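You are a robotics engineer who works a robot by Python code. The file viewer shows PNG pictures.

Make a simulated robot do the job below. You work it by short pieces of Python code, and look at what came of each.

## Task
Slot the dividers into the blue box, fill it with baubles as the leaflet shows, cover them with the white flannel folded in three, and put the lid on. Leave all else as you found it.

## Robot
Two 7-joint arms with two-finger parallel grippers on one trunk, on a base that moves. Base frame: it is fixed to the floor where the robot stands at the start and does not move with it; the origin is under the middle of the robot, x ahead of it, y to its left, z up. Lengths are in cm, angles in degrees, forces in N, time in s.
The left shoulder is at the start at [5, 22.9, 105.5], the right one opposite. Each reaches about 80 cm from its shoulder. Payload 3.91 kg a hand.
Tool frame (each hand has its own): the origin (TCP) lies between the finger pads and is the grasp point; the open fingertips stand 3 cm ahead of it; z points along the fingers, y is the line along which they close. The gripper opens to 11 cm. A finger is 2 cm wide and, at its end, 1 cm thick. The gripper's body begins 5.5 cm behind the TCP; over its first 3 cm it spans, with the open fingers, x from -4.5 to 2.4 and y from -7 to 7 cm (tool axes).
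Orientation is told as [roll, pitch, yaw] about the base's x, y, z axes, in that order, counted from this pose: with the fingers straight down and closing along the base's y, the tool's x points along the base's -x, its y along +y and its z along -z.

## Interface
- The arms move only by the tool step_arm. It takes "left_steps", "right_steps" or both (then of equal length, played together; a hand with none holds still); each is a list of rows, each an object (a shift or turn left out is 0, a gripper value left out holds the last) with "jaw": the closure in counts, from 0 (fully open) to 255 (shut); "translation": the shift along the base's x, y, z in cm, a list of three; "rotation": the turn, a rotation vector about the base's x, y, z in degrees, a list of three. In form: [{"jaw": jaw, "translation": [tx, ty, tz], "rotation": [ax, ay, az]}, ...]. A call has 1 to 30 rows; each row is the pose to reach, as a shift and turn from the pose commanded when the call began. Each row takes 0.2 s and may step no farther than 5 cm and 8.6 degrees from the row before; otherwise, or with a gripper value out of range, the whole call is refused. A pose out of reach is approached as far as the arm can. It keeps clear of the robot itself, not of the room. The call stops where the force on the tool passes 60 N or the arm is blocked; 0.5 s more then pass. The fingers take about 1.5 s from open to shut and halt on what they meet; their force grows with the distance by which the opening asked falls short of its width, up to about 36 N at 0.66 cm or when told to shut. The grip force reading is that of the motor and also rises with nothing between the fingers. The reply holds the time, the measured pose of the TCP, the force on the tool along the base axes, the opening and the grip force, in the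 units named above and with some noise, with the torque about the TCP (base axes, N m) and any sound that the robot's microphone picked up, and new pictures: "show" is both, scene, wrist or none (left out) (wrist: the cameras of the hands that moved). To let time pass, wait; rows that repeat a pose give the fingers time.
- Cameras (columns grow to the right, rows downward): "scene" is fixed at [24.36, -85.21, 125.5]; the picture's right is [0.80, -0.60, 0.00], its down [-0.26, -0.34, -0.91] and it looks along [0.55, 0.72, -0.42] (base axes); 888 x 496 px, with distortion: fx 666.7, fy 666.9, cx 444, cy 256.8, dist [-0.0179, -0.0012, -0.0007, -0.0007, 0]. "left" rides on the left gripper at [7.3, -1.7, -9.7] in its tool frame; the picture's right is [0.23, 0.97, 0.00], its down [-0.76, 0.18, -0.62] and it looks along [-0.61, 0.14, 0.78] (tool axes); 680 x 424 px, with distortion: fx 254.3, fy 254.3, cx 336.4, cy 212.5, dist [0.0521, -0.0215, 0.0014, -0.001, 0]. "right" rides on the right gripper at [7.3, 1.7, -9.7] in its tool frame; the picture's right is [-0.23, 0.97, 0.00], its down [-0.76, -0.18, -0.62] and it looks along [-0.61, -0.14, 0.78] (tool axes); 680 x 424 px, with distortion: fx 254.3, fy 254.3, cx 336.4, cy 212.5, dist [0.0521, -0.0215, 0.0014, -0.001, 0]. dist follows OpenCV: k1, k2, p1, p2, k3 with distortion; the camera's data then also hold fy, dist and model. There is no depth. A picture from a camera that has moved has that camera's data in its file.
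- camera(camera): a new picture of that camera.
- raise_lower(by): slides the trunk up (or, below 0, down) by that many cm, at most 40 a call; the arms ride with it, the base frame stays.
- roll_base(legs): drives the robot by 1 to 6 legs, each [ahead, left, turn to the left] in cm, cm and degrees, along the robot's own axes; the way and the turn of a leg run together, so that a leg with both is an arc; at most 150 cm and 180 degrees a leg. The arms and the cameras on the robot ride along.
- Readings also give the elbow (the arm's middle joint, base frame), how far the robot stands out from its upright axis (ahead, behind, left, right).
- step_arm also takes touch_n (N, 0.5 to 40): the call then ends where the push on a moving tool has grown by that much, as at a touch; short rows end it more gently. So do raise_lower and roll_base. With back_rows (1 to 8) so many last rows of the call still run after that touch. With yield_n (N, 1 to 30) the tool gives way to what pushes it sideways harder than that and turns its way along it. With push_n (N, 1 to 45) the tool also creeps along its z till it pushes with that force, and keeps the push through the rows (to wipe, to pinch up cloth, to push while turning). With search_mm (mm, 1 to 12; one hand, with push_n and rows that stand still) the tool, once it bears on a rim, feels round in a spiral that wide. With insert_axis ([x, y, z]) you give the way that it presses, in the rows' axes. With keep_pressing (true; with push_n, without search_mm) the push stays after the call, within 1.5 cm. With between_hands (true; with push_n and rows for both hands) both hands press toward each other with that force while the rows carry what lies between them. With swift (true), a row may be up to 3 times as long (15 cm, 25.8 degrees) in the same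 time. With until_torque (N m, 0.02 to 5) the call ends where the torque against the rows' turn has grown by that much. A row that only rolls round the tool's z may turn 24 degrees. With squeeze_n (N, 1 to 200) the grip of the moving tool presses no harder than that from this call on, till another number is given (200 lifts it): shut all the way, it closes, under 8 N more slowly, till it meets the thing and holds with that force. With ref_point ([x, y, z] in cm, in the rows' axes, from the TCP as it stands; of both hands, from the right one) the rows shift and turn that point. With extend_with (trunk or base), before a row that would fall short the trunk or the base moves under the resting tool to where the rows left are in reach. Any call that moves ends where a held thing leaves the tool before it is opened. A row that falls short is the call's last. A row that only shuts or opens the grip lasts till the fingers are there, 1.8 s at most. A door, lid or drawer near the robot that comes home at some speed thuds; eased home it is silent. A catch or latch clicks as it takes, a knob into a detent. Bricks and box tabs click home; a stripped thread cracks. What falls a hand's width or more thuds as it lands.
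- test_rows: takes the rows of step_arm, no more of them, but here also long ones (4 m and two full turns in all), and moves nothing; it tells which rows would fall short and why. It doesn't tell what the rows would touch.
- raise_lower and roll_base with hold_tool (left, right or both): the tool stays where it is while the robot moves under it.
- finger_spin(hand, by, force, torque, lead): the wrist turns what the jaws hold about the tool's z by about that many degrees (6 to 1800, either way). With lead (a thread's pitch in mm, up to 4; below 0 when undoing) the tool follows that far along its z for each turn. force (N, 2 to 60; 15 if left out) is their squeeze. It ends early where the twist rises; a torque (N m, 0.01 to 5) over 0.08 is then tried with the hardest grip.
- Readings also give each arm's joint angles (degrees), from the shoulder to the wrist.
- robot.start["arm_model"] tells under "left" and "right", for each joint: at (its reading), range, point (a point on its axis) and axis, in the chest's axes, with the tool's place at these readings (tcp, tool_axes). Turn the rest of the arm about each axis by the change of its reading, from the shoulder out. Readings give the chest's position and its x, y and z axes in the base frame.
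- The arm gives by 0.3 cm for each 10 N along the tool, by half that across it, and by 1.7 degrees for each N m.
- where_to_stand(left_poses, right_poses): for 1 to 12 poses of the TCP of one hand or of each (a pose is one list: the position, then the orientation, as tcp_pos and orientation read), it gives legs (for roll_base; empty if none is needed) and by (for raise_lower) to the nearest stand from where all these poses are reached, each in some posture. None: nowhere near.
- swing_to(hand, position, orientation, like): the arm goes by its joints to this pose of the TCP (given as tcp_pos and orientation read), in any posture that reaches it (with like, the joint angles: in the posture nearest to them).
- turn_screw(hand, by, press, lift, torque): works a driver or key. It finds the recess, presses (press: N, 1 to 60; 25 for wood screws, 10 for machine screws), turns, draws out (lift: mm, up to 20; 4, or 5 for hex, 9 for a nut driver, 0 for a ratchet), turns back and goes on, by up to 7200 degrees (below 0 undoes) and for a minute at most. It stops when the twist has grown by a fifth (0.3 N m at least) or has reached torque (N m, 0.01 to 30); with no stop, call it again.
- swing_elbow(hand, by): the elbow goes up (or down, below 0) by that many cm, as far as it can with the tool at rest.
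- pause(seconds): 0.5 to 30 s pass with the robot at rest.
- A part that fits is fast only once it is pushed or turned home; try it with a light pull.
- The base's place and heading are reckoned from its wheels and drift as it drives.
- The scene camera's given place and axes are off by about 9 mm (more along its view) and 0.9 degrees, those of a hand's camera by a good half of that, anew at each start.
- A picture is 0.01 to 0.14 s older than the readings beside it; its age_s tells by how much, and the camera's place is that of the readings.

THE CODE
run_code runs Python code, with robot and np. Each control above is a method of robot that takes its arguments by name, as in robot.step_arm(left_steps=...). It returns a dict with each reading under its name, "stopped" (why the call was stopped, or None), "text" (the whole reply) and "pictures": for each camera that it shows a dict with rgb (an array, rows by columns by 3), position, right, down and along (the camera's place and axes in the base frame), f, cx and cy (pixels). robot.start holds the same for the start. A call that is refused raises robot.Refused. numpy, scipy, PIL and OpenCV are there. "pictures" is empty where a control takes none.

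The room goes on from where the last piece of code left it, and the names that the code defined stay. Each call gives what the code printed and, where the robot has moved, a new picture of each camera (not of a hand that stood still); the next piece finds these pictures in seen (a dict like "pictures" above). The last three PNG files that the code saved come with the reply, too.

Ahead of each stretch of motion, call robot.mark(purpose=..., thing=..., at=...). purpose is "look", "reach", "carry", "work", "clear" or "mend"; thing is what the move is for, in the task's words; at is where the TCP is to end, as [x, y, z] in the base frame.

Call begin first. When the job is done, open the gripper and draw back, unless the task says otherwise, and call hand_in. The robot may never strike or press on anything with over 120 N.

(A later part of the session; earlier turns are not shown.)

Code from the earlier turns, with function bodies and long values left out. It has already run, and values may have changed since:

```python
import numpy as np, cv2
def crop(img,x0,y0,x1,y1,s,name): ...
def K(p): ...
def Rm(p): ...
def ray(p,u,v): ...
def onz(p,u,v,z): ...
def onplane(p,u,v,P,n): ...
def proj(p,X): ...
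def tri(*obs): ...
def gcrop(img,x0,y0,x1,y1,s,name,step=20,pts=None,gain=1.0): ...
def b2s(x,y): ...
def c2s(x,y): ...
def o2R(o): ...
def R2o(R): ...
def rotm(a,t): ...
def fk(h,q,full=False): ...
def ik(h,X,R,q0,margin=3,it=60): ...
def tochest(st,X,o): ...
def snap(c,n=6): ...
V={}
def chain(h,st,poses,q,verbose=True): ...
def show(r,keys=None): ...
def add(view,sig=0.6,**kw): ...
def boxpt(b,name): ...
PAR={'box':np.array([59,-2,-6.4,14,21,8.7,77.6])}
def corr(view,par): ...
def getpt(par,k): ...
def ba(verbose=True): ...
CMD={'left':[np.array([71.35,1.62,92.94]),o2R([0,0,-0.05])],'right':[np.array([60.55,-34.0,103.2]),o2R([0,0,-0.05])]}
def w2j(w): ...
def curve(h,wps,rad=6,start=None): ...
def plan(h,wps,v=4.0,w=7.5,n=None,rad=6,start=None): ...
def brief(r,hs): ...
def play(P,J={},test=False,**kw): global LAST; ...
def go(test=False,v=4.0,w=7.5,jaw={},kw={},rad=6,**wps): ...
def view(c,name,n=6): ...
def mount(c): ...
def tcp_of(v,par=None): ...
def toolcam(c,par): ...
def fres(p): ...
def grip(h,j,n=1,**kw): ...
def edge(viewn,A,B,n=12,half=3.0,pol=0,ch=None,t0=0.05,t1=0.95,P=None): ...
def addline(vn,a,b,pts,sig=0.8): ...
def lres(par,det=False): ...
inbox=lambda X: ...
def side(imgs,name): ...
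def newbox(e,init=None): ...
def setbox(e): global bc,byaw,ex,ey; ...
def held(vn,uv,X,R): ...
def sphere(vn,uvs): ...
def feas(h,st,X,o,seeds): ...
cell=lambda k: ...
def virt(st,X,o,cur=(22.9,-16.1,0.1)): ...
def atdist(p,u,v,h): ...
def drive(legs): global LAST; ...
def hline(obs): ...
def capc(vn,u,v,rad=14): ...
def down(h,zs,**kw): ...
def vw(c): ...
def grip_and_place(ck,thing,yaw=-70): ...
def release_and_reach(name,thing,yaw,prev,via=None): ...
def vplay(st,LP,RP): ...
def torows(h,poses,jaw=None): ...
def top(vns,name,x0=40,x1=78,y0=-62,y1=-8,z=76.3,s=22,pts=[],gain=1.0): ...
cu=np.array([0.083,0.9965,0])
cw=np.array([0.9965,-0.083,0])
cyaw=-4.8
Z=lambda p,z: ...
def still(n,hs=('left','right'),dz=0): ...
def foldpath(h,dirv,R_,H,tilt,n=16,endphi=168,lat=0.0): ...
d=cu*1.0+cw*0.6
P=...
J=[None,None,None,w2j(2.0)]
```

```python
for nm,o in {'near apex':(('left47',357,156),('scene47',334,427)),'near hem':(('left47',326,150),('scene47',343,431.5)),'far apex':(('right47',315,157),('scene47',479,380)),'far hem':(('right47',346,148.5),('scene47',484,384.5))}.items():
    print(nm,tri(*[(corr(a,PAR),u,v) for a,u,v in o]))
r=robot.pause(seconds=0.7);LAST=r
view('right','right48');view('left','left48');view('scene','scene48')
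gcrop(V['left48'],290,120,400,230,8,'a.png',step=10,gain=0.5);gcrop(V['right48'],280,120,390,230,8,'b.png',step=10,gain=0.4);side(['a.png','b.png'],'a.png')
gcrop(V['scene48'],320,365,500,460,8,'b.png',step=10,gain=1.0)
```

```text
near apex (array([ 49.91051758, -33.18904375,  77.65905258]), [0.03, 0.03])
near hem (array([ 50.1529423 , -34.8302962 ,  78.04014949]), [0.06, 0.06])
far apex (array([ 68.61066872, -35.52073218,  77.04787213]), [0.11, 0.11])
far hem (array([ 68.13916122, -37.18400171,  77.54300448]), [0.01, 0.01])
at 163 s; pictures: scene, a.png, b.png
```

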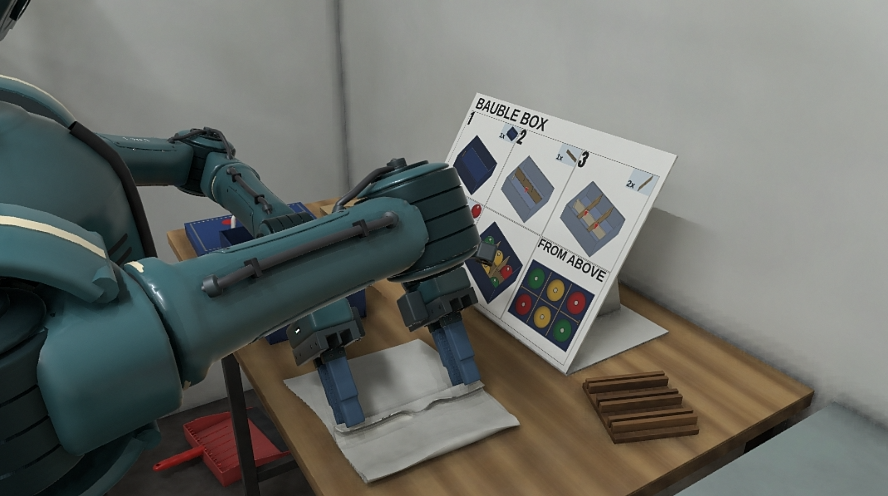

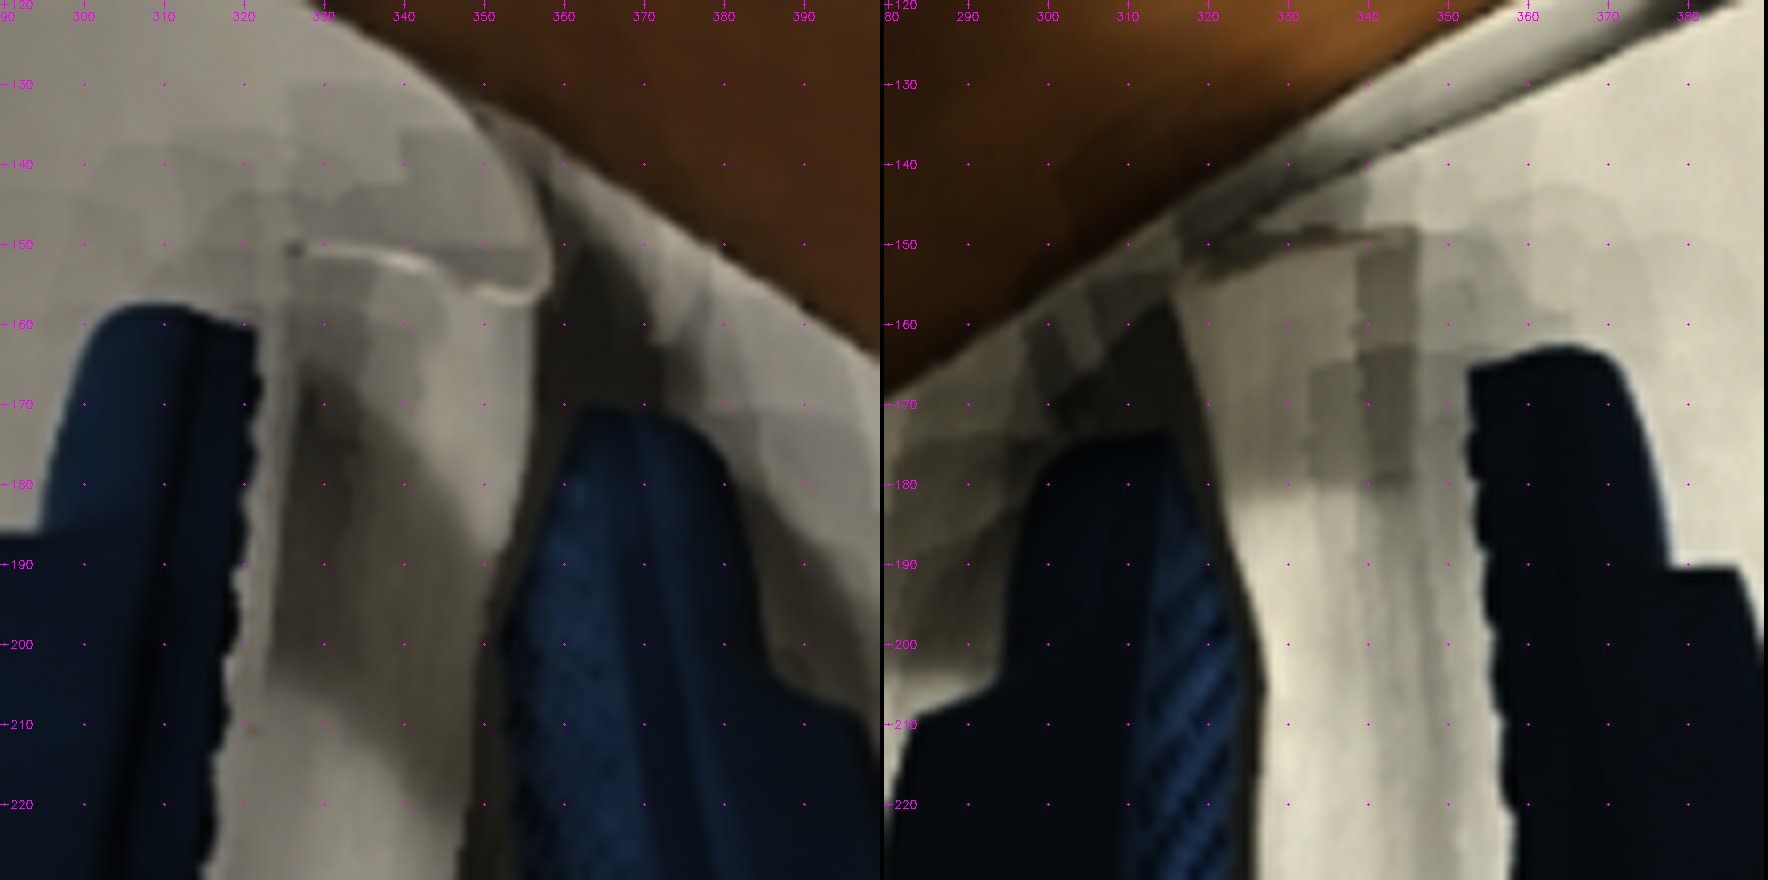

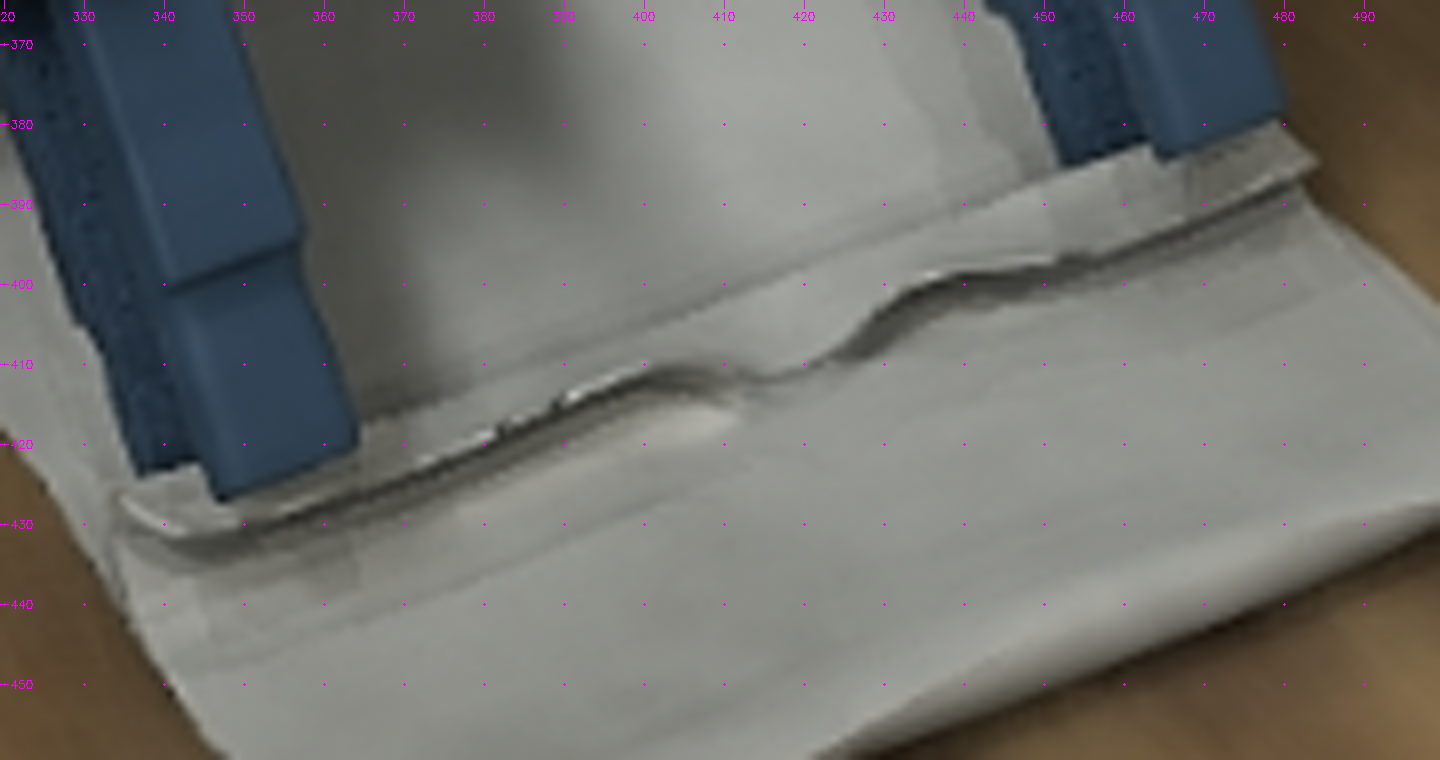

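```python
def tipposes(h,dirv,seq):
    # seq: (along dirv, tip z, tilt) from the present tip, tilt measured from upright
    X0,Rc=CMD[h];tip0=X0+3*Rc[:,2];ax=np.cross([0,0,1.],dirv);Rv=o2R([0,0,cyaw+(180 if h=='right' else 0)]);out=[]
    for s,z,t in seq:
        Rn=rotm(ax,np.radians(t))@Rv;tip=tip0+dirv*s;tip[2]=z;out.append((tip-3*Rn[:,2],Rn))
    return out
seq=[(0,78.0,33),(0,78.0,25),(0,77.8,17),(0,77.4,9),(0.1,77.0,2),(0.5,76.95,0),(1.3,76.95,0),(2.2,77.05,0),(3.2,77.2,0),(4.3,77.2,0),(5.6,77.1,0),(7.0,77.2,0),(8.8,77.6,0),(10.4,78.0,0),(11.2,78.0,0)]
P={h:tipposes(h,cu,seq) for h in('left','right')};print(P['left'][-1][0],P['right'][-1][0])
J=[w2j(4.0)]*11+[w2j(3.0)]*4
t=play(P,test=True)
if 'every row' in t['text']:
    robot.mark(purpose='work',thing='white flannel',at=[float(a) for a in P['right'][-1][0]])
    r=play(P,{'left':J,'right':J})
    view('right','right49');view('left','left49');view('scene','scene49')
    gcrop(V['scene49'],280,330,540,496,5,'b.png',step=20,gain=0.8)
    top(['left49','right49'],'c.png',x0=44,x1=72,s=18,z=76.3,gain=0.6)
```

```text
[ 52.75724344 -22.82286335  81.        ] [ 67.50724344 -24.77286335  81.        ]
every row is in reach
t 166.7 stopped: None
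  left [52.57, -22.98, 80.82] [0.0, -0.1, -4.5] F [0.4, 1.2, 1.1] T [-0.01, 0.02, -0.03] w 3.0 g 0.1 q [86.6, 32.5, -98.8, 126.2, 81.3, -83.2, 96.4] el [56.26, 6.67, 103.73]
  right [67.57, -24.76, 80.88] [-0.1, -0.1, 175.3] F [0.5, -0.1, -0.5] T [0.02, 0.01, 0.02] w 3.04 g 0.0 q [89.6, -2.6, -101.0, 69.5, -86.3, 79.5, 69.9] el [53.33, -50.77, 105.14]
  > left joints allow a turn about the tool's z of: [270.0, -80.0]
  > right joints allow a turn about the tool's z of: [100.0, -240.0]
at 167 s; pictures: scene, right, left, b.png, c.png
```

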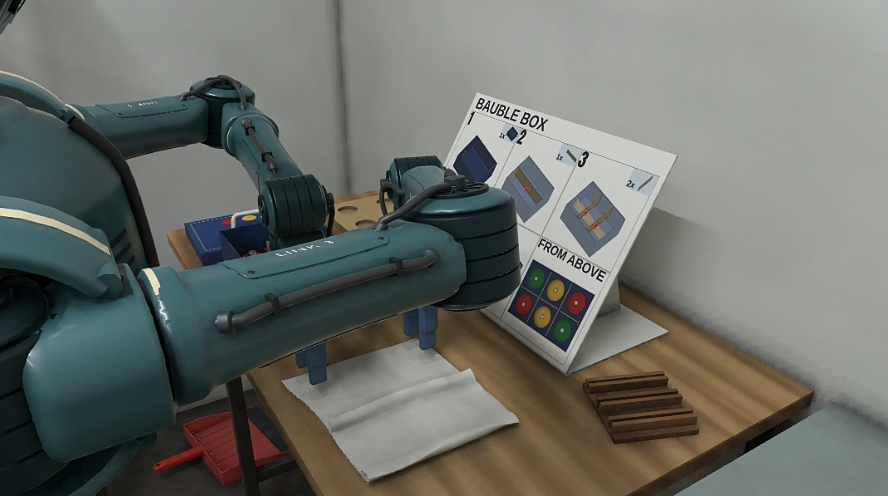

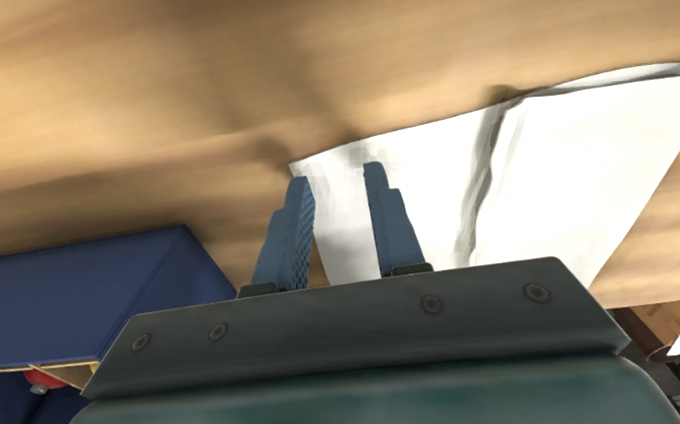

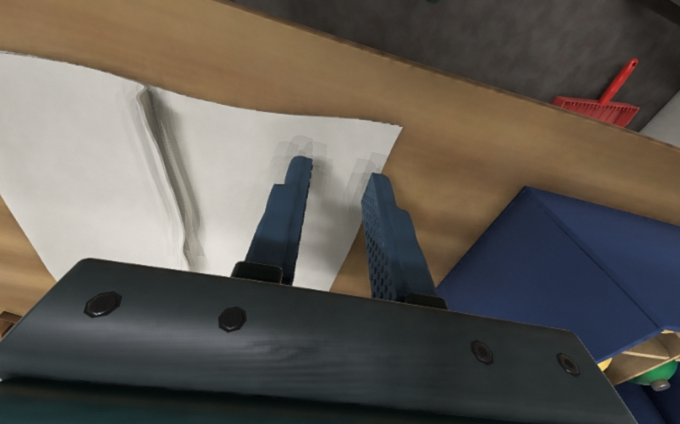

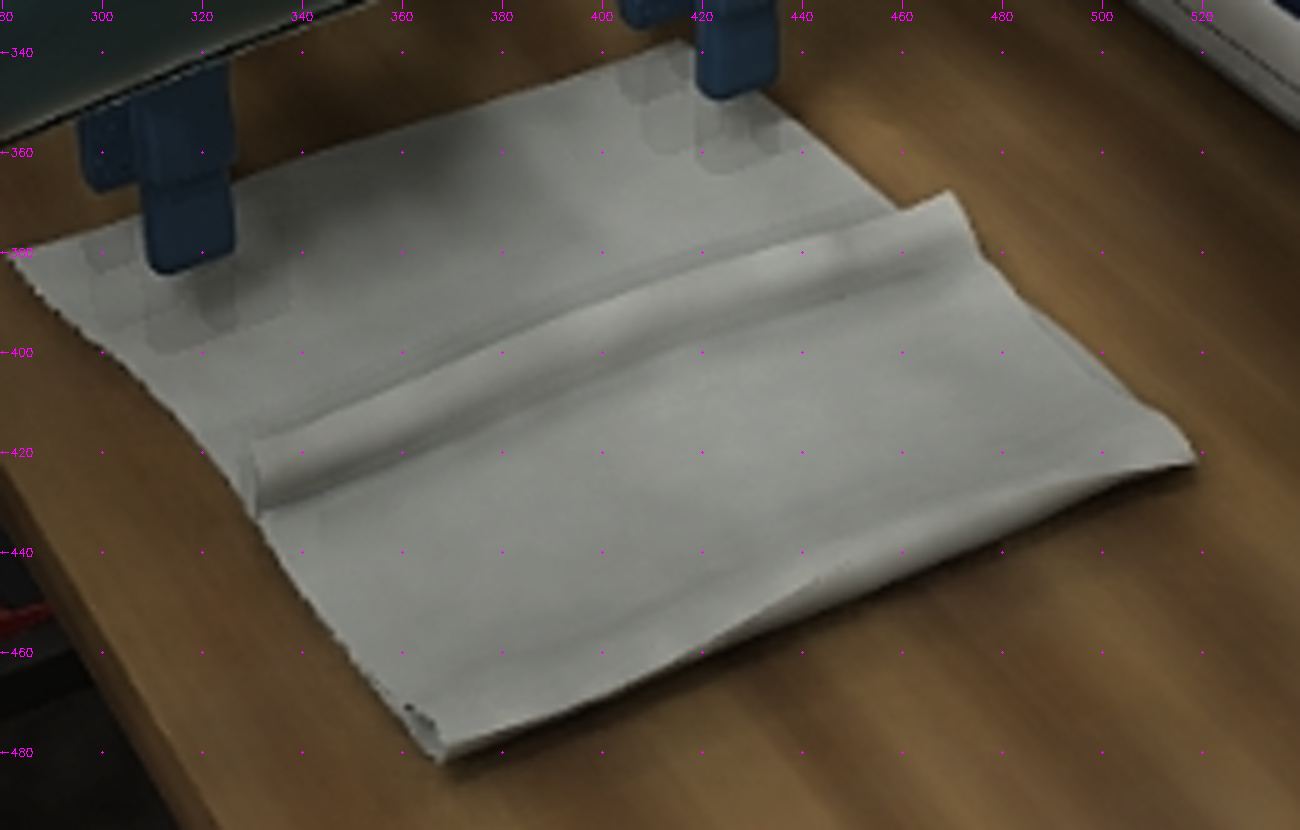

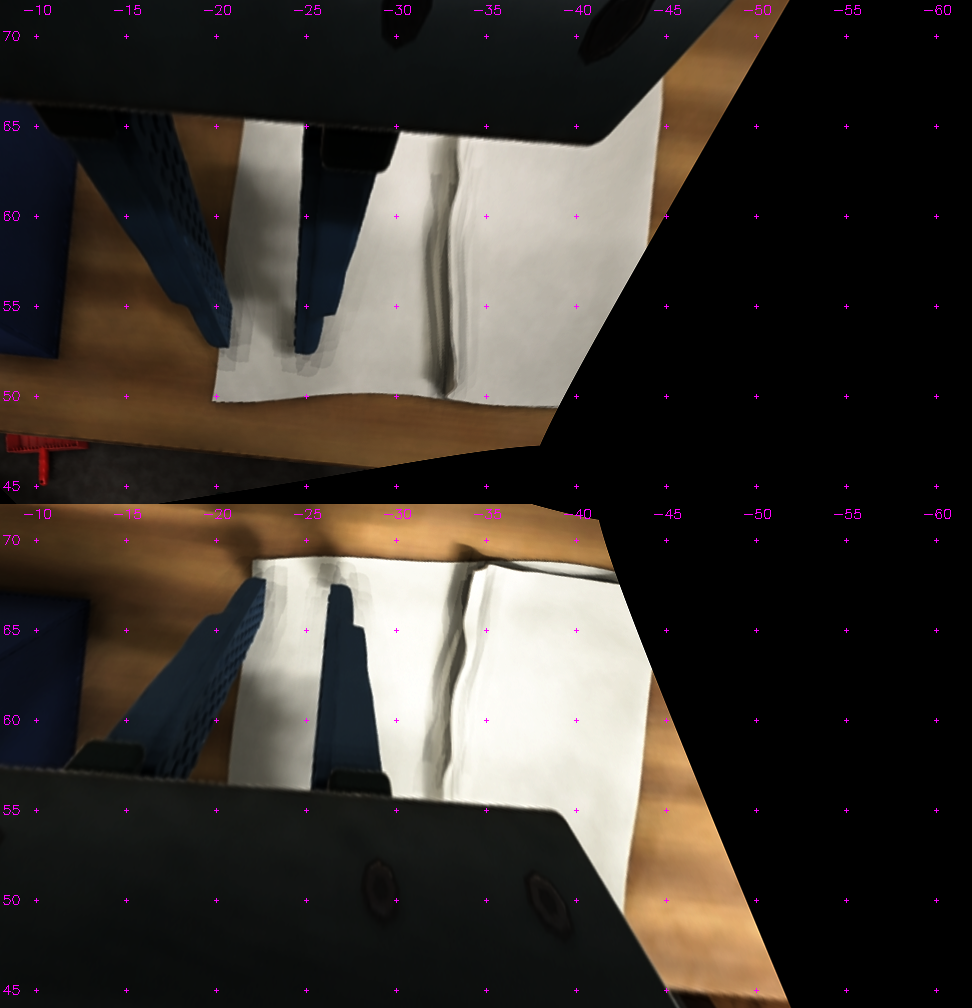

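```python
pN=np.array([52.0,-22.25,0]);pF=np.array([66.9,-24.0,0])
tgt={'left':Z(pN,79.5),'right':Z(pF,79.5)}
sv={h:[CMD[h][0].copy(),CMD[h][1].copy()] for h in CMD}
for tl in(40,33,28):
    for h in CMD:CMD[h][0]=Z(tgt[h],79.1)
    Pt={h:foldpath(h,-cu,8.5,6.0,tl,lat=0.8) for h in CMD}
    for h in CMD:CMD[h][0]=sv[h][0].copy()
    print(tl);play(Pt,test=True)
robot.mark(purpose='reach',thing='white flannel',at=[pF[0],pF[1],79.1])
r=play({h:[((CMD[h][0]+Z(tgt[h],80.6))/2,CMD[h][1]),(Z(tgt[h],80.1),CMD[h][1]),(tgt[h],CMD[h][1])] for h in CMD})
KEEP={h:[CMD[h][0].copy(),CMD[h][1].copy()] for h in CMD}
robot.mark(purpose='work',thing='white flannel',at=[pF[0],pF[1],79.1])
J=[None]*2+[255]*2
r=play(still(4,dz=-0.15),{'left':J,'right':J},push_n=5,squeeze_n=200)
view('right','right50');view('left','left50');view('scene','scene50')
gcrop(V['left50'],240,100,440,260,4,'a.png',step=20,gain=.7);gcrop(V['right50'],240,100,440,260,4,'b.png',step=20,gain=.7);side(['a.png','b.png'],'a.png')
gcrop(V['scene50'],280,330,540,496,5,'b.png',step=20,gain=0.8)
top(['left50','right50'],'c.png',x0=44,x1=72,s=18,z=76.3,gain=0.6)
```

```text
40
left hand would fall short: row 15, 16 (row 15: joint 2, 6 at its end (1 is at the shoulder); short by 0.8 cm and 2.0 degrees; no clear posture reaches the last pose from here; it does with the base 0.0 cm ahead and -10.0 to the left; it does with the tool turned by [-10.0, 9.0, 7.0] degrees about the base axes; with extend_with the robot looks for a place from which the rows are in reach)
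33
every row is in reach
28
every row is in reach
t 167.7 stopped: None
  left [51.9, -22.42, 79.35] [0.0, -0.1, -4.5] F [-0.7, 0.8, 0.4] T [-0.01, 0.0, 0.0] w 3.0 g 0.0 q [84.9, 33.3, -100.4, 127.3, 78.4, -82.1, 97.1] el [56.32, 7.25, 102.81]
  right [67.12, -24.05, 79.22] [-0.1, -0.1, 175.3] F [0.0, -0.7, 0.7] T [0.01, 0.0, 0.01] w 3.04 g 0.1 q [88.2, -3.8, -101.9, 68.9, -87.3, 78.3, 70.7] el [53.44, -50.09, 104.44]
  > left joints allow a turn about the tool's z of: [270.0, -80.0]
  > right joints allow a turn about the tool's z of: [100.0, -240.0]
t 173.5 stopped: None
  left [51.95, -22.51, 79.14] [-0.1, -0.2, -4.6] F [-0.4, 1.4, 5.5] T [0.04, 0.05, 0.03] w 0.26 g 5.3 q [84.5, 33.3, -100.6, 127.1, 77.9, -82.0, 97.0] el [56.25, 6.96, 102.76]
  right [67.1, -23.93, 79.11] [-0.1, 0.1, 175.2] F [-1.8, 0.0, 4.7] T [-0.01, 0.02, -0.02] w 0.33 g 11.1 q [88.0, -4.0, -102.0, 68.9, -87.5, 78.2, 70.9] el [53.6, -50.01, 103.87]
  > left joints allow a turn about the tool's z of: [270.0, -80.0]
  > right joints allow a turn about the tool's z of: [100.0, -240.0]
  (resynced left )
  (resynced right )
at 174 s; pictures: scene, right, left, a.png, b.png, c.png
```

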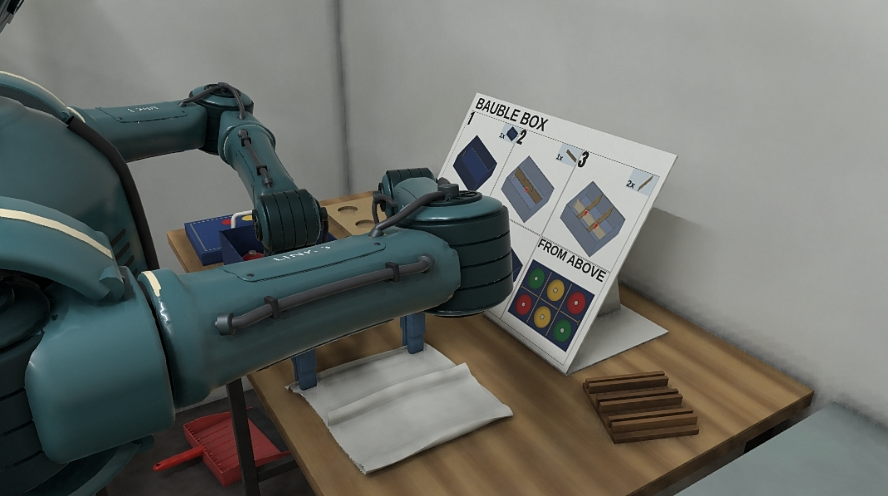

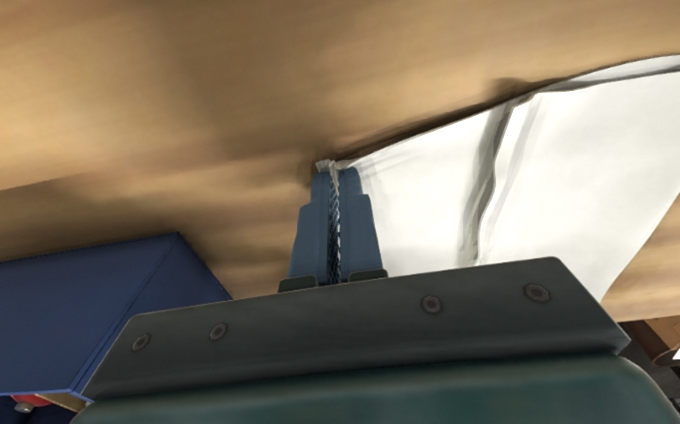

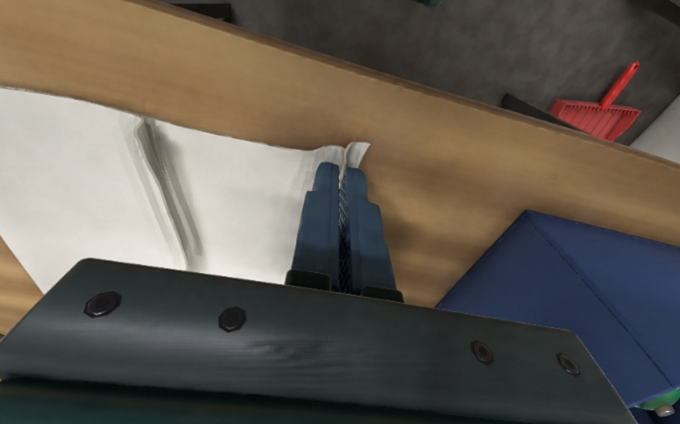

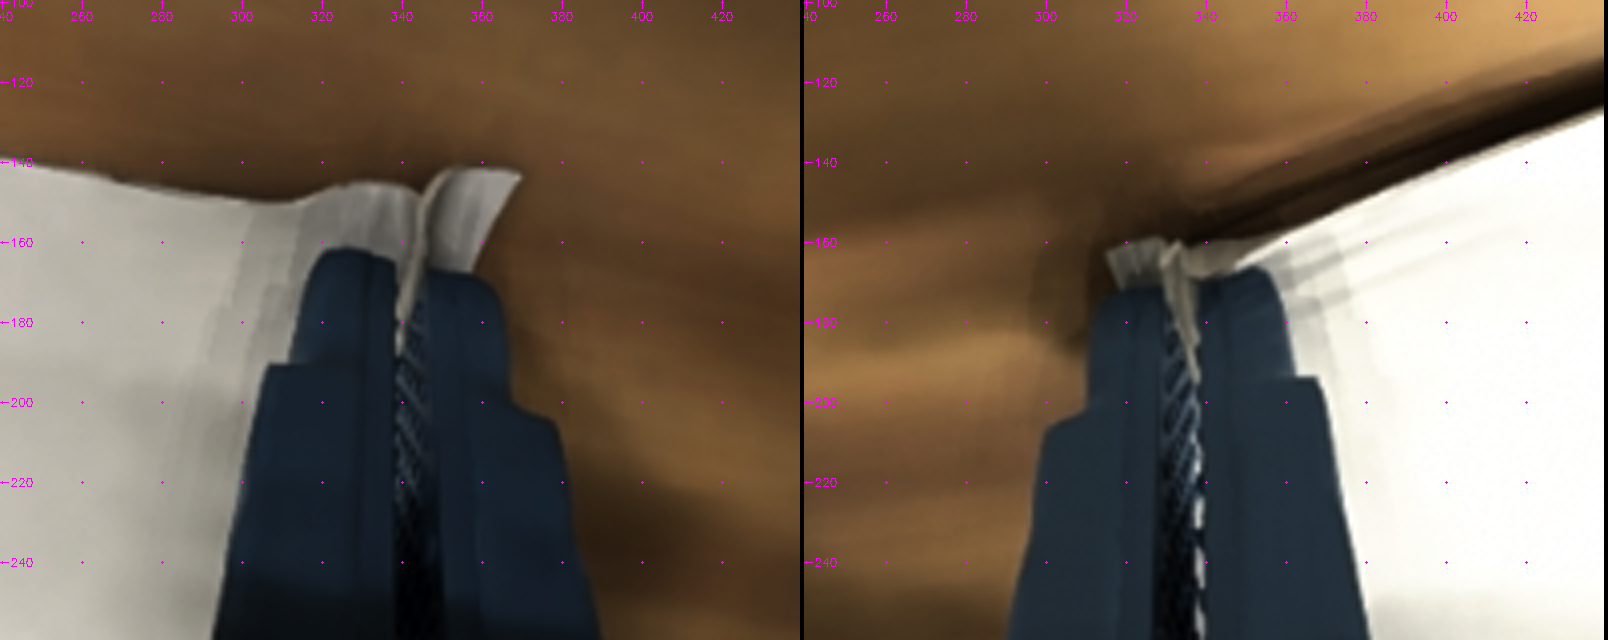

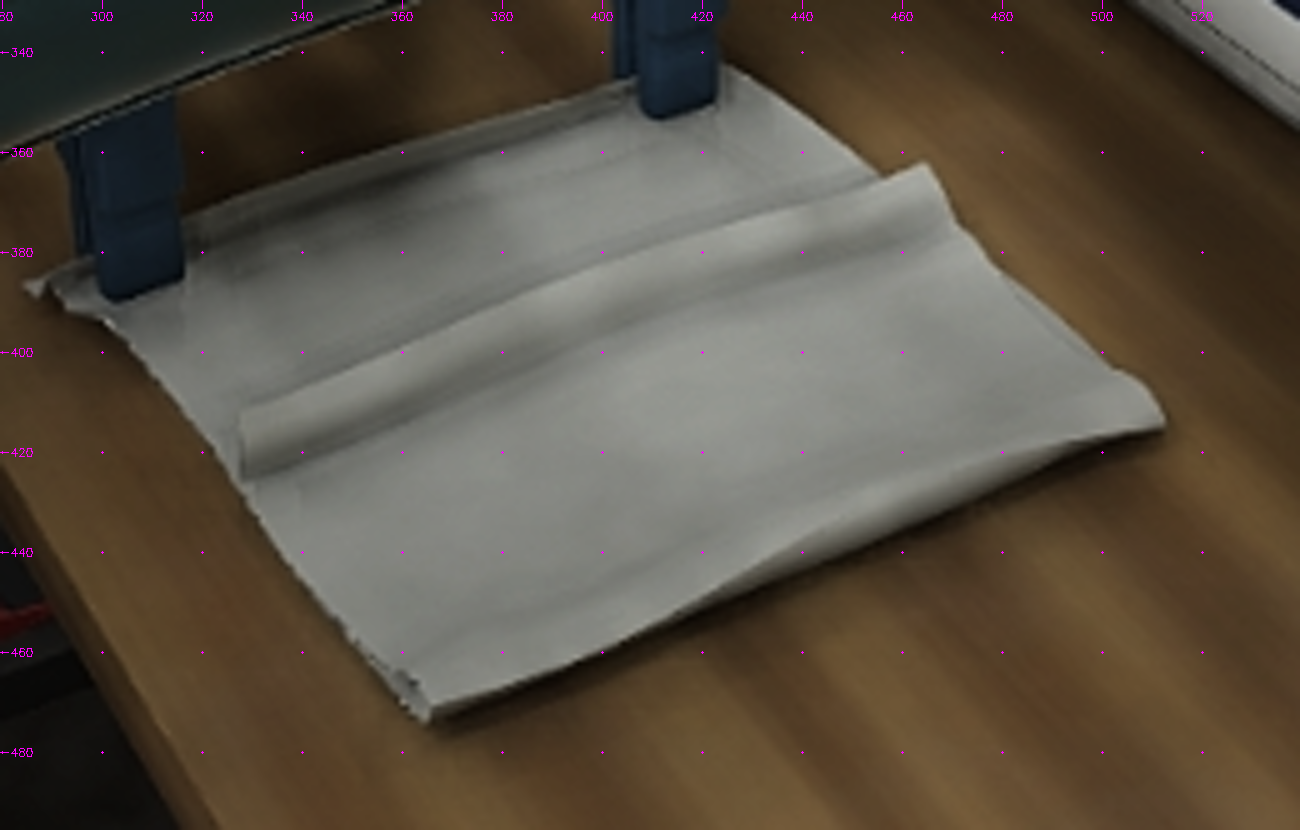

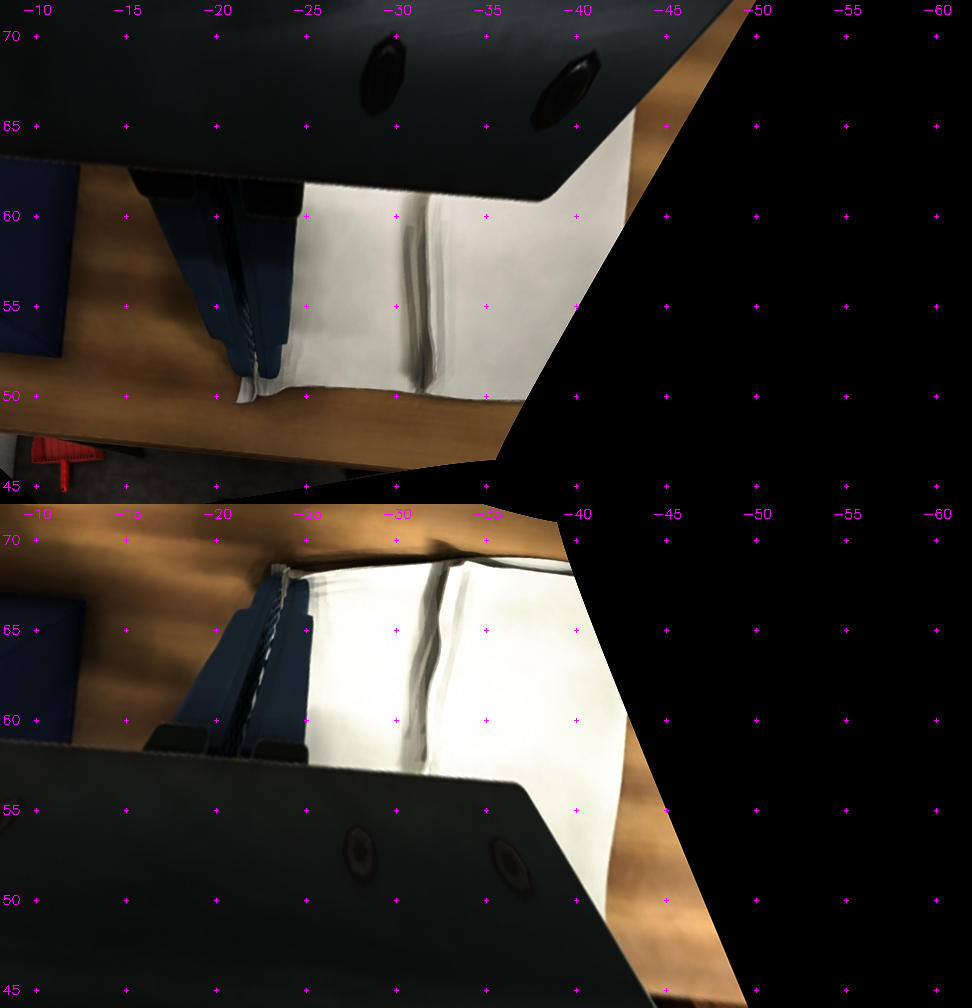

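```python
for h in CMD: CMD[h]=[Z(KEEP[h][0],79.05),KEEP[h][1].copy()]
P={h:foldpath(h,-cu,8.29,6.2,33,endphi=165,lat=1.35) for h in CMD}
t=play(P,test=True)
if 'every row' in t['text']:
    robot.mark(purpose='work',thing='white flannel',at=[float(a) for a in P['right'][-1][0]])
    r=play(P)
    view('right','right51');view('left','left51');view('scene','scene51')
    gcrop(V['left51'],200,60,500,260,3,'a.png',step=20,gain=.7);gcrop(V['right51'],180,60,480,260,3,'b.png',step=20,gain=.7);side(['a.png','b.png'],'a.png')
    gcrop(V['scene51'],280,330,540,496,5,'b.png',step=20,gain=0.8)
    top(['left51','right51'],'c.png',x0=44,x1=72,s=18,z=76.6,gain=0.6)
```

```text
every row is in reach
t 177.2 stopped: None
  left [51.86, -40.4, 80.07] [32.8, 0.2, -4.7] F [1.3, -0.3, -0.1] T [-0.01, -0.05, -0.07] w 0.24 g 4.4 q [89.0, -22.3, -107.3, 71.1, 97.6, -106.4, 94.8] el [53.7, -21.98, 104.08]
  right [67.12, -42.04, 80.12] [-32.8, 0.1, 175.2] F [-1.0, -0.6, -0.1] T [0.03, 0.04, 0.01] w 0.25 g 9.1 q [76.6, 41.3, -88.1, 93.2, -77.0, 59.4, 42.7] el [43.94, -72.23, 99.7]
  > left joints allow a turn about the tool's z of: [260.0, -70.0]
  > right joints allow a turn about the tool's z of: [130.0, -210.0]
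at 177 s; pictures: scene, right, left, a.png, b.png, c.png
```

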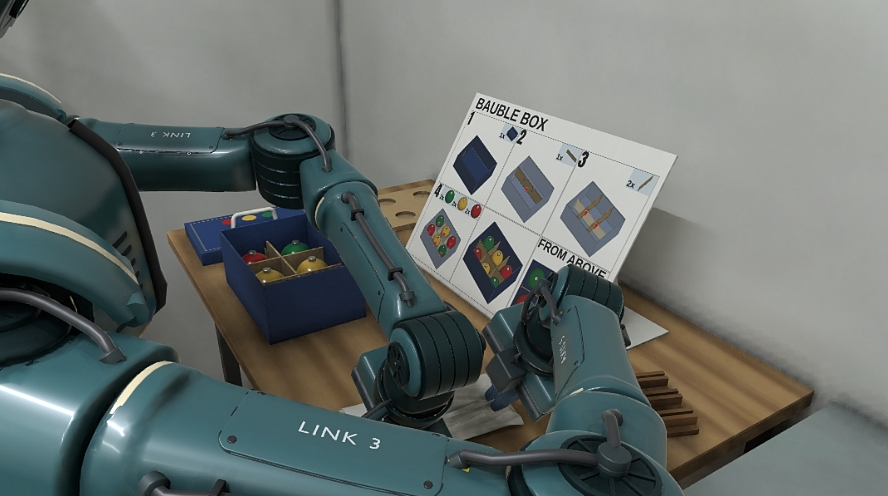

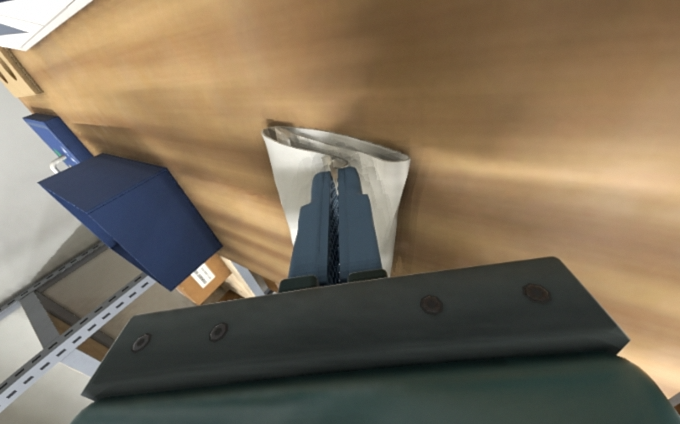

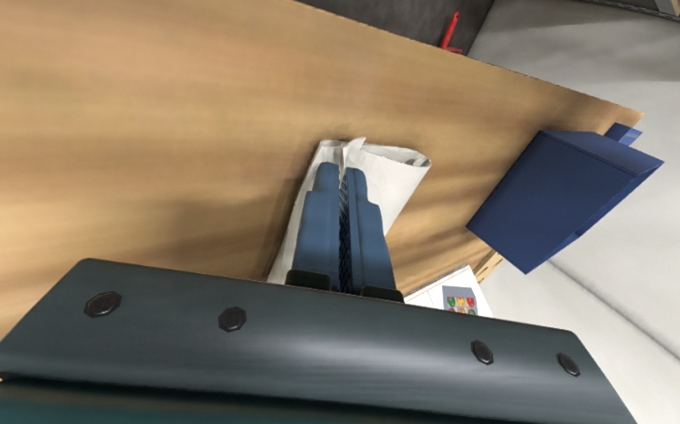

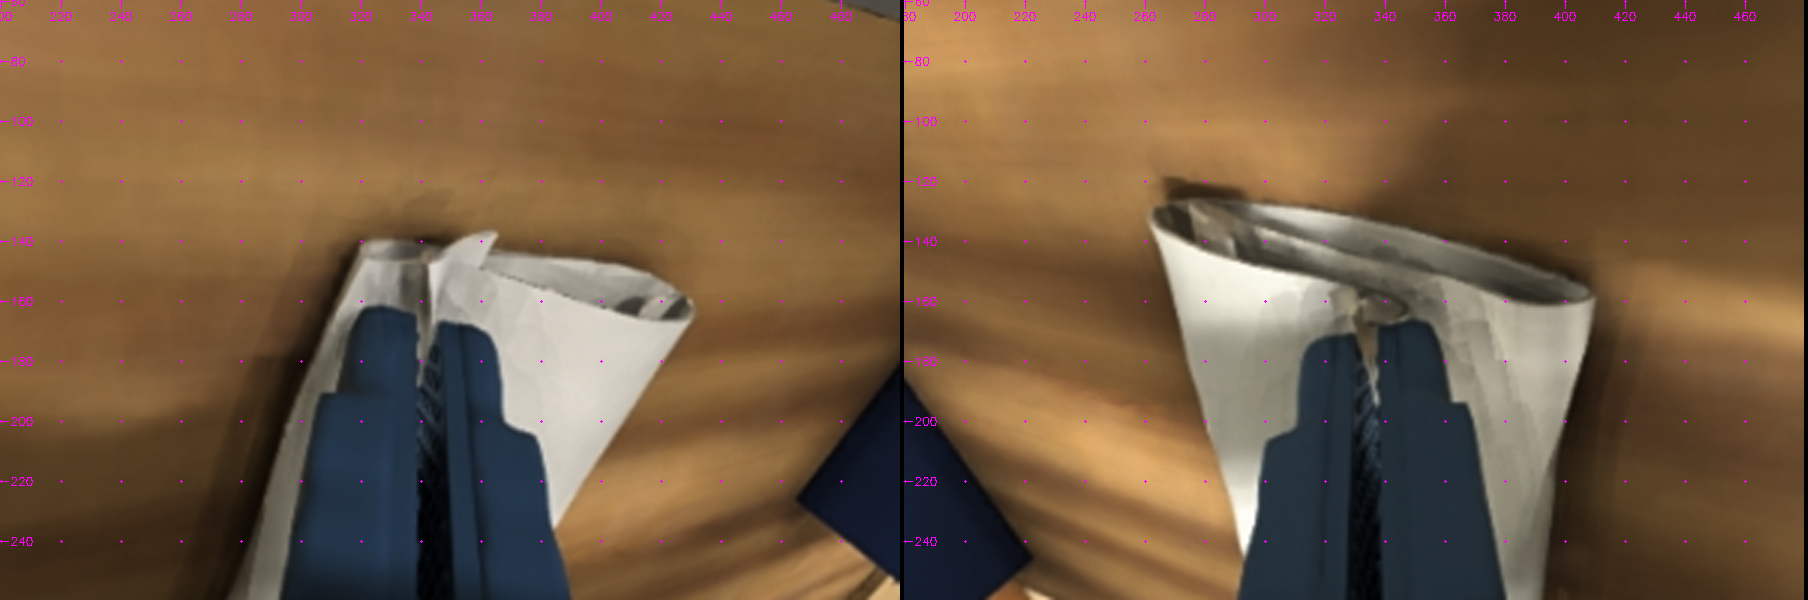

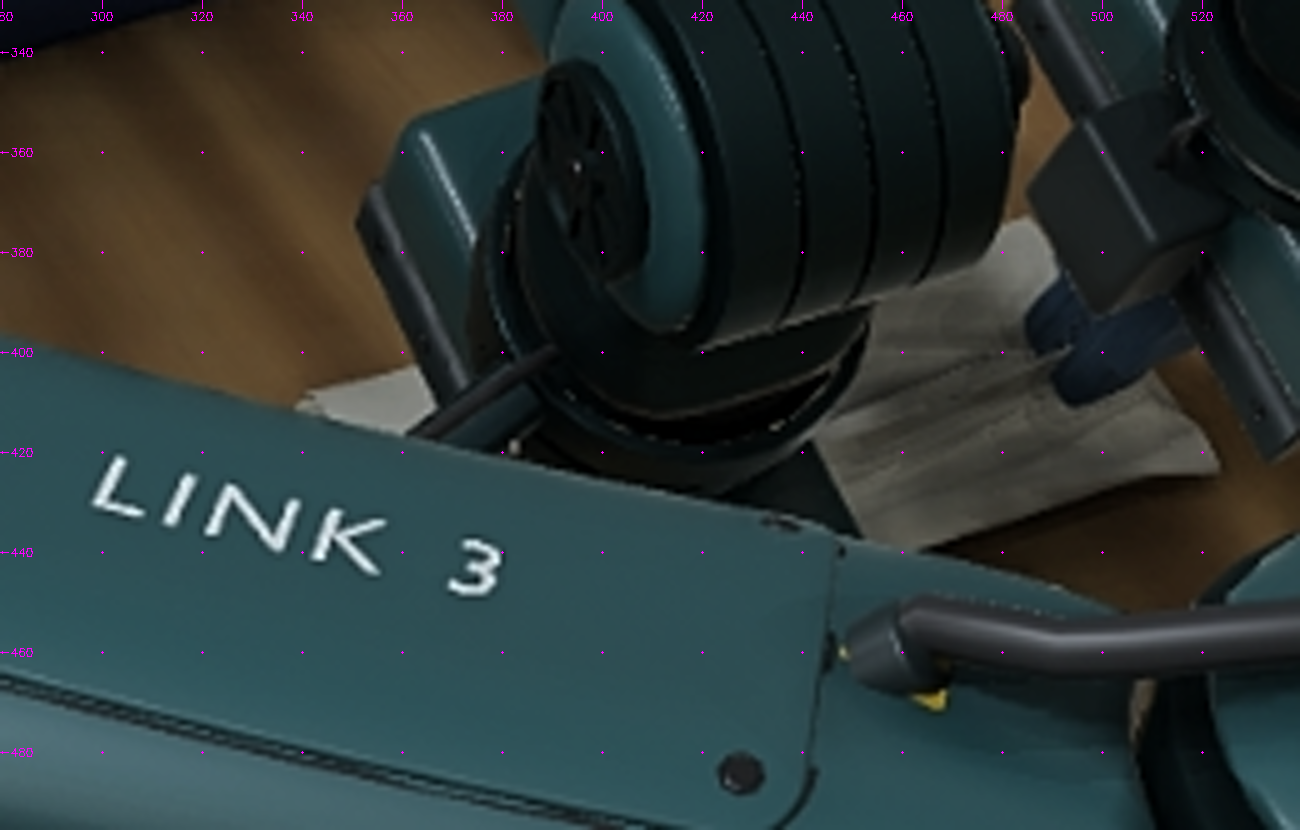

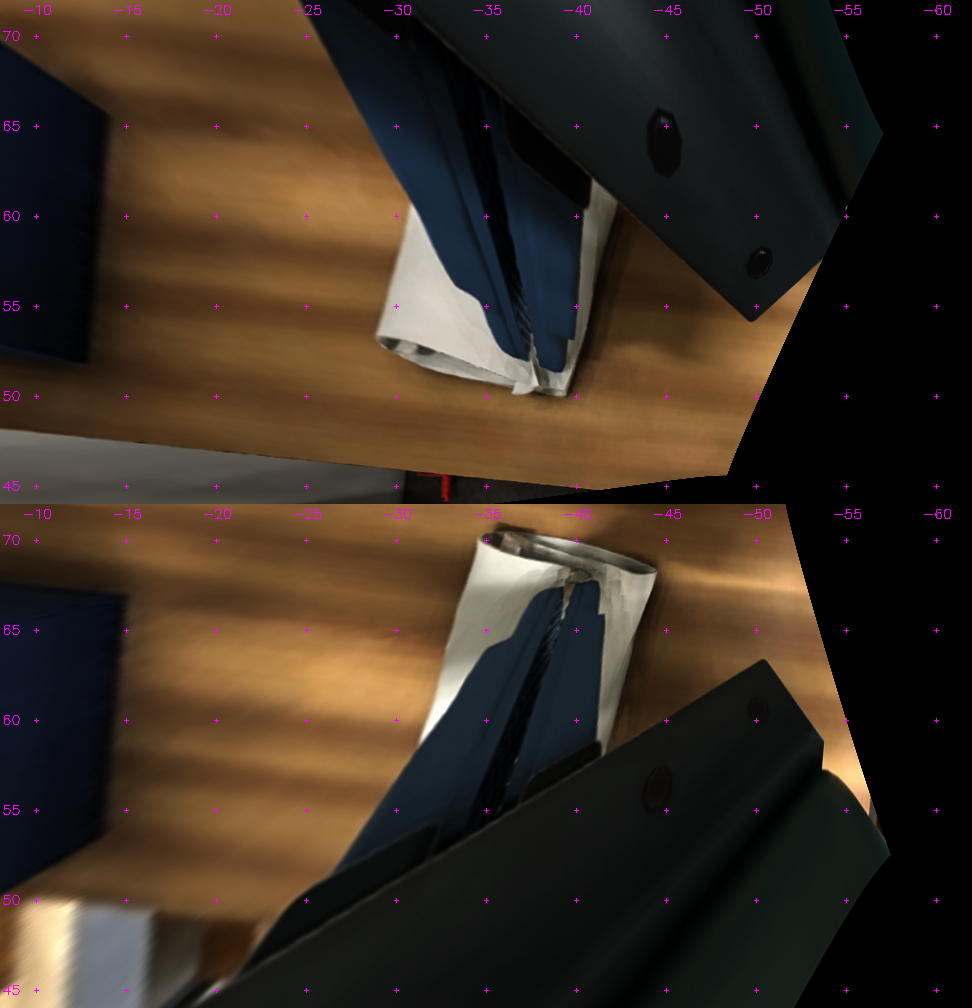

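```python
for nm,o in {'near c2':(('left51',430.5,161),('scene51',340,409)),'far c2':(('right51',261.5,131),('scene51',485,374)),'far c1':(('right51',410,158),('scene51',523,423))}.items():
    print(nm,tri(*[(corr(a,PAR),u,v) for a,u,v in o]))
for z in(76.3,76.8,77.3):print(z,onz(corr('left51',PAR),319.5,141,z))
print([ (h,(CMD[h][0]+3*CMD[h][1][:,2]).round(2)) for h in CMD])
gcrop(V['left51'],290,115,450,215,9,'a.png',step=10,gain=.8);gcrop(V['right51'],250,105,420,205,9,'b.png',step=10,gain=.8)
```

```text
near c2 (array([ 51.95239467, -30.8674285 ,  77.65186638]), [0.01, 0.01])
far c2 (array([ 70.29464515, -34.88737255,  76.78925944]), [0.04, 0.04])
far c1 (array([ 68.04780885, -44.27836349,  76.28946923]), [0.11, 0.11])
76.3 [ 50.20164781 -39.27888205  76.3       ]
76.8 [ 49.91437706 -39.59659404  76.8       ]
77.3 [ 49.62710632 -39.91430603  77.3       ]
[('left', array([ 51.99, -38.6 ,  77.65])), ('right', array([ 66.89, -40.35,  77.65]))]
at 177 s; pictures: a.png, b.png
```

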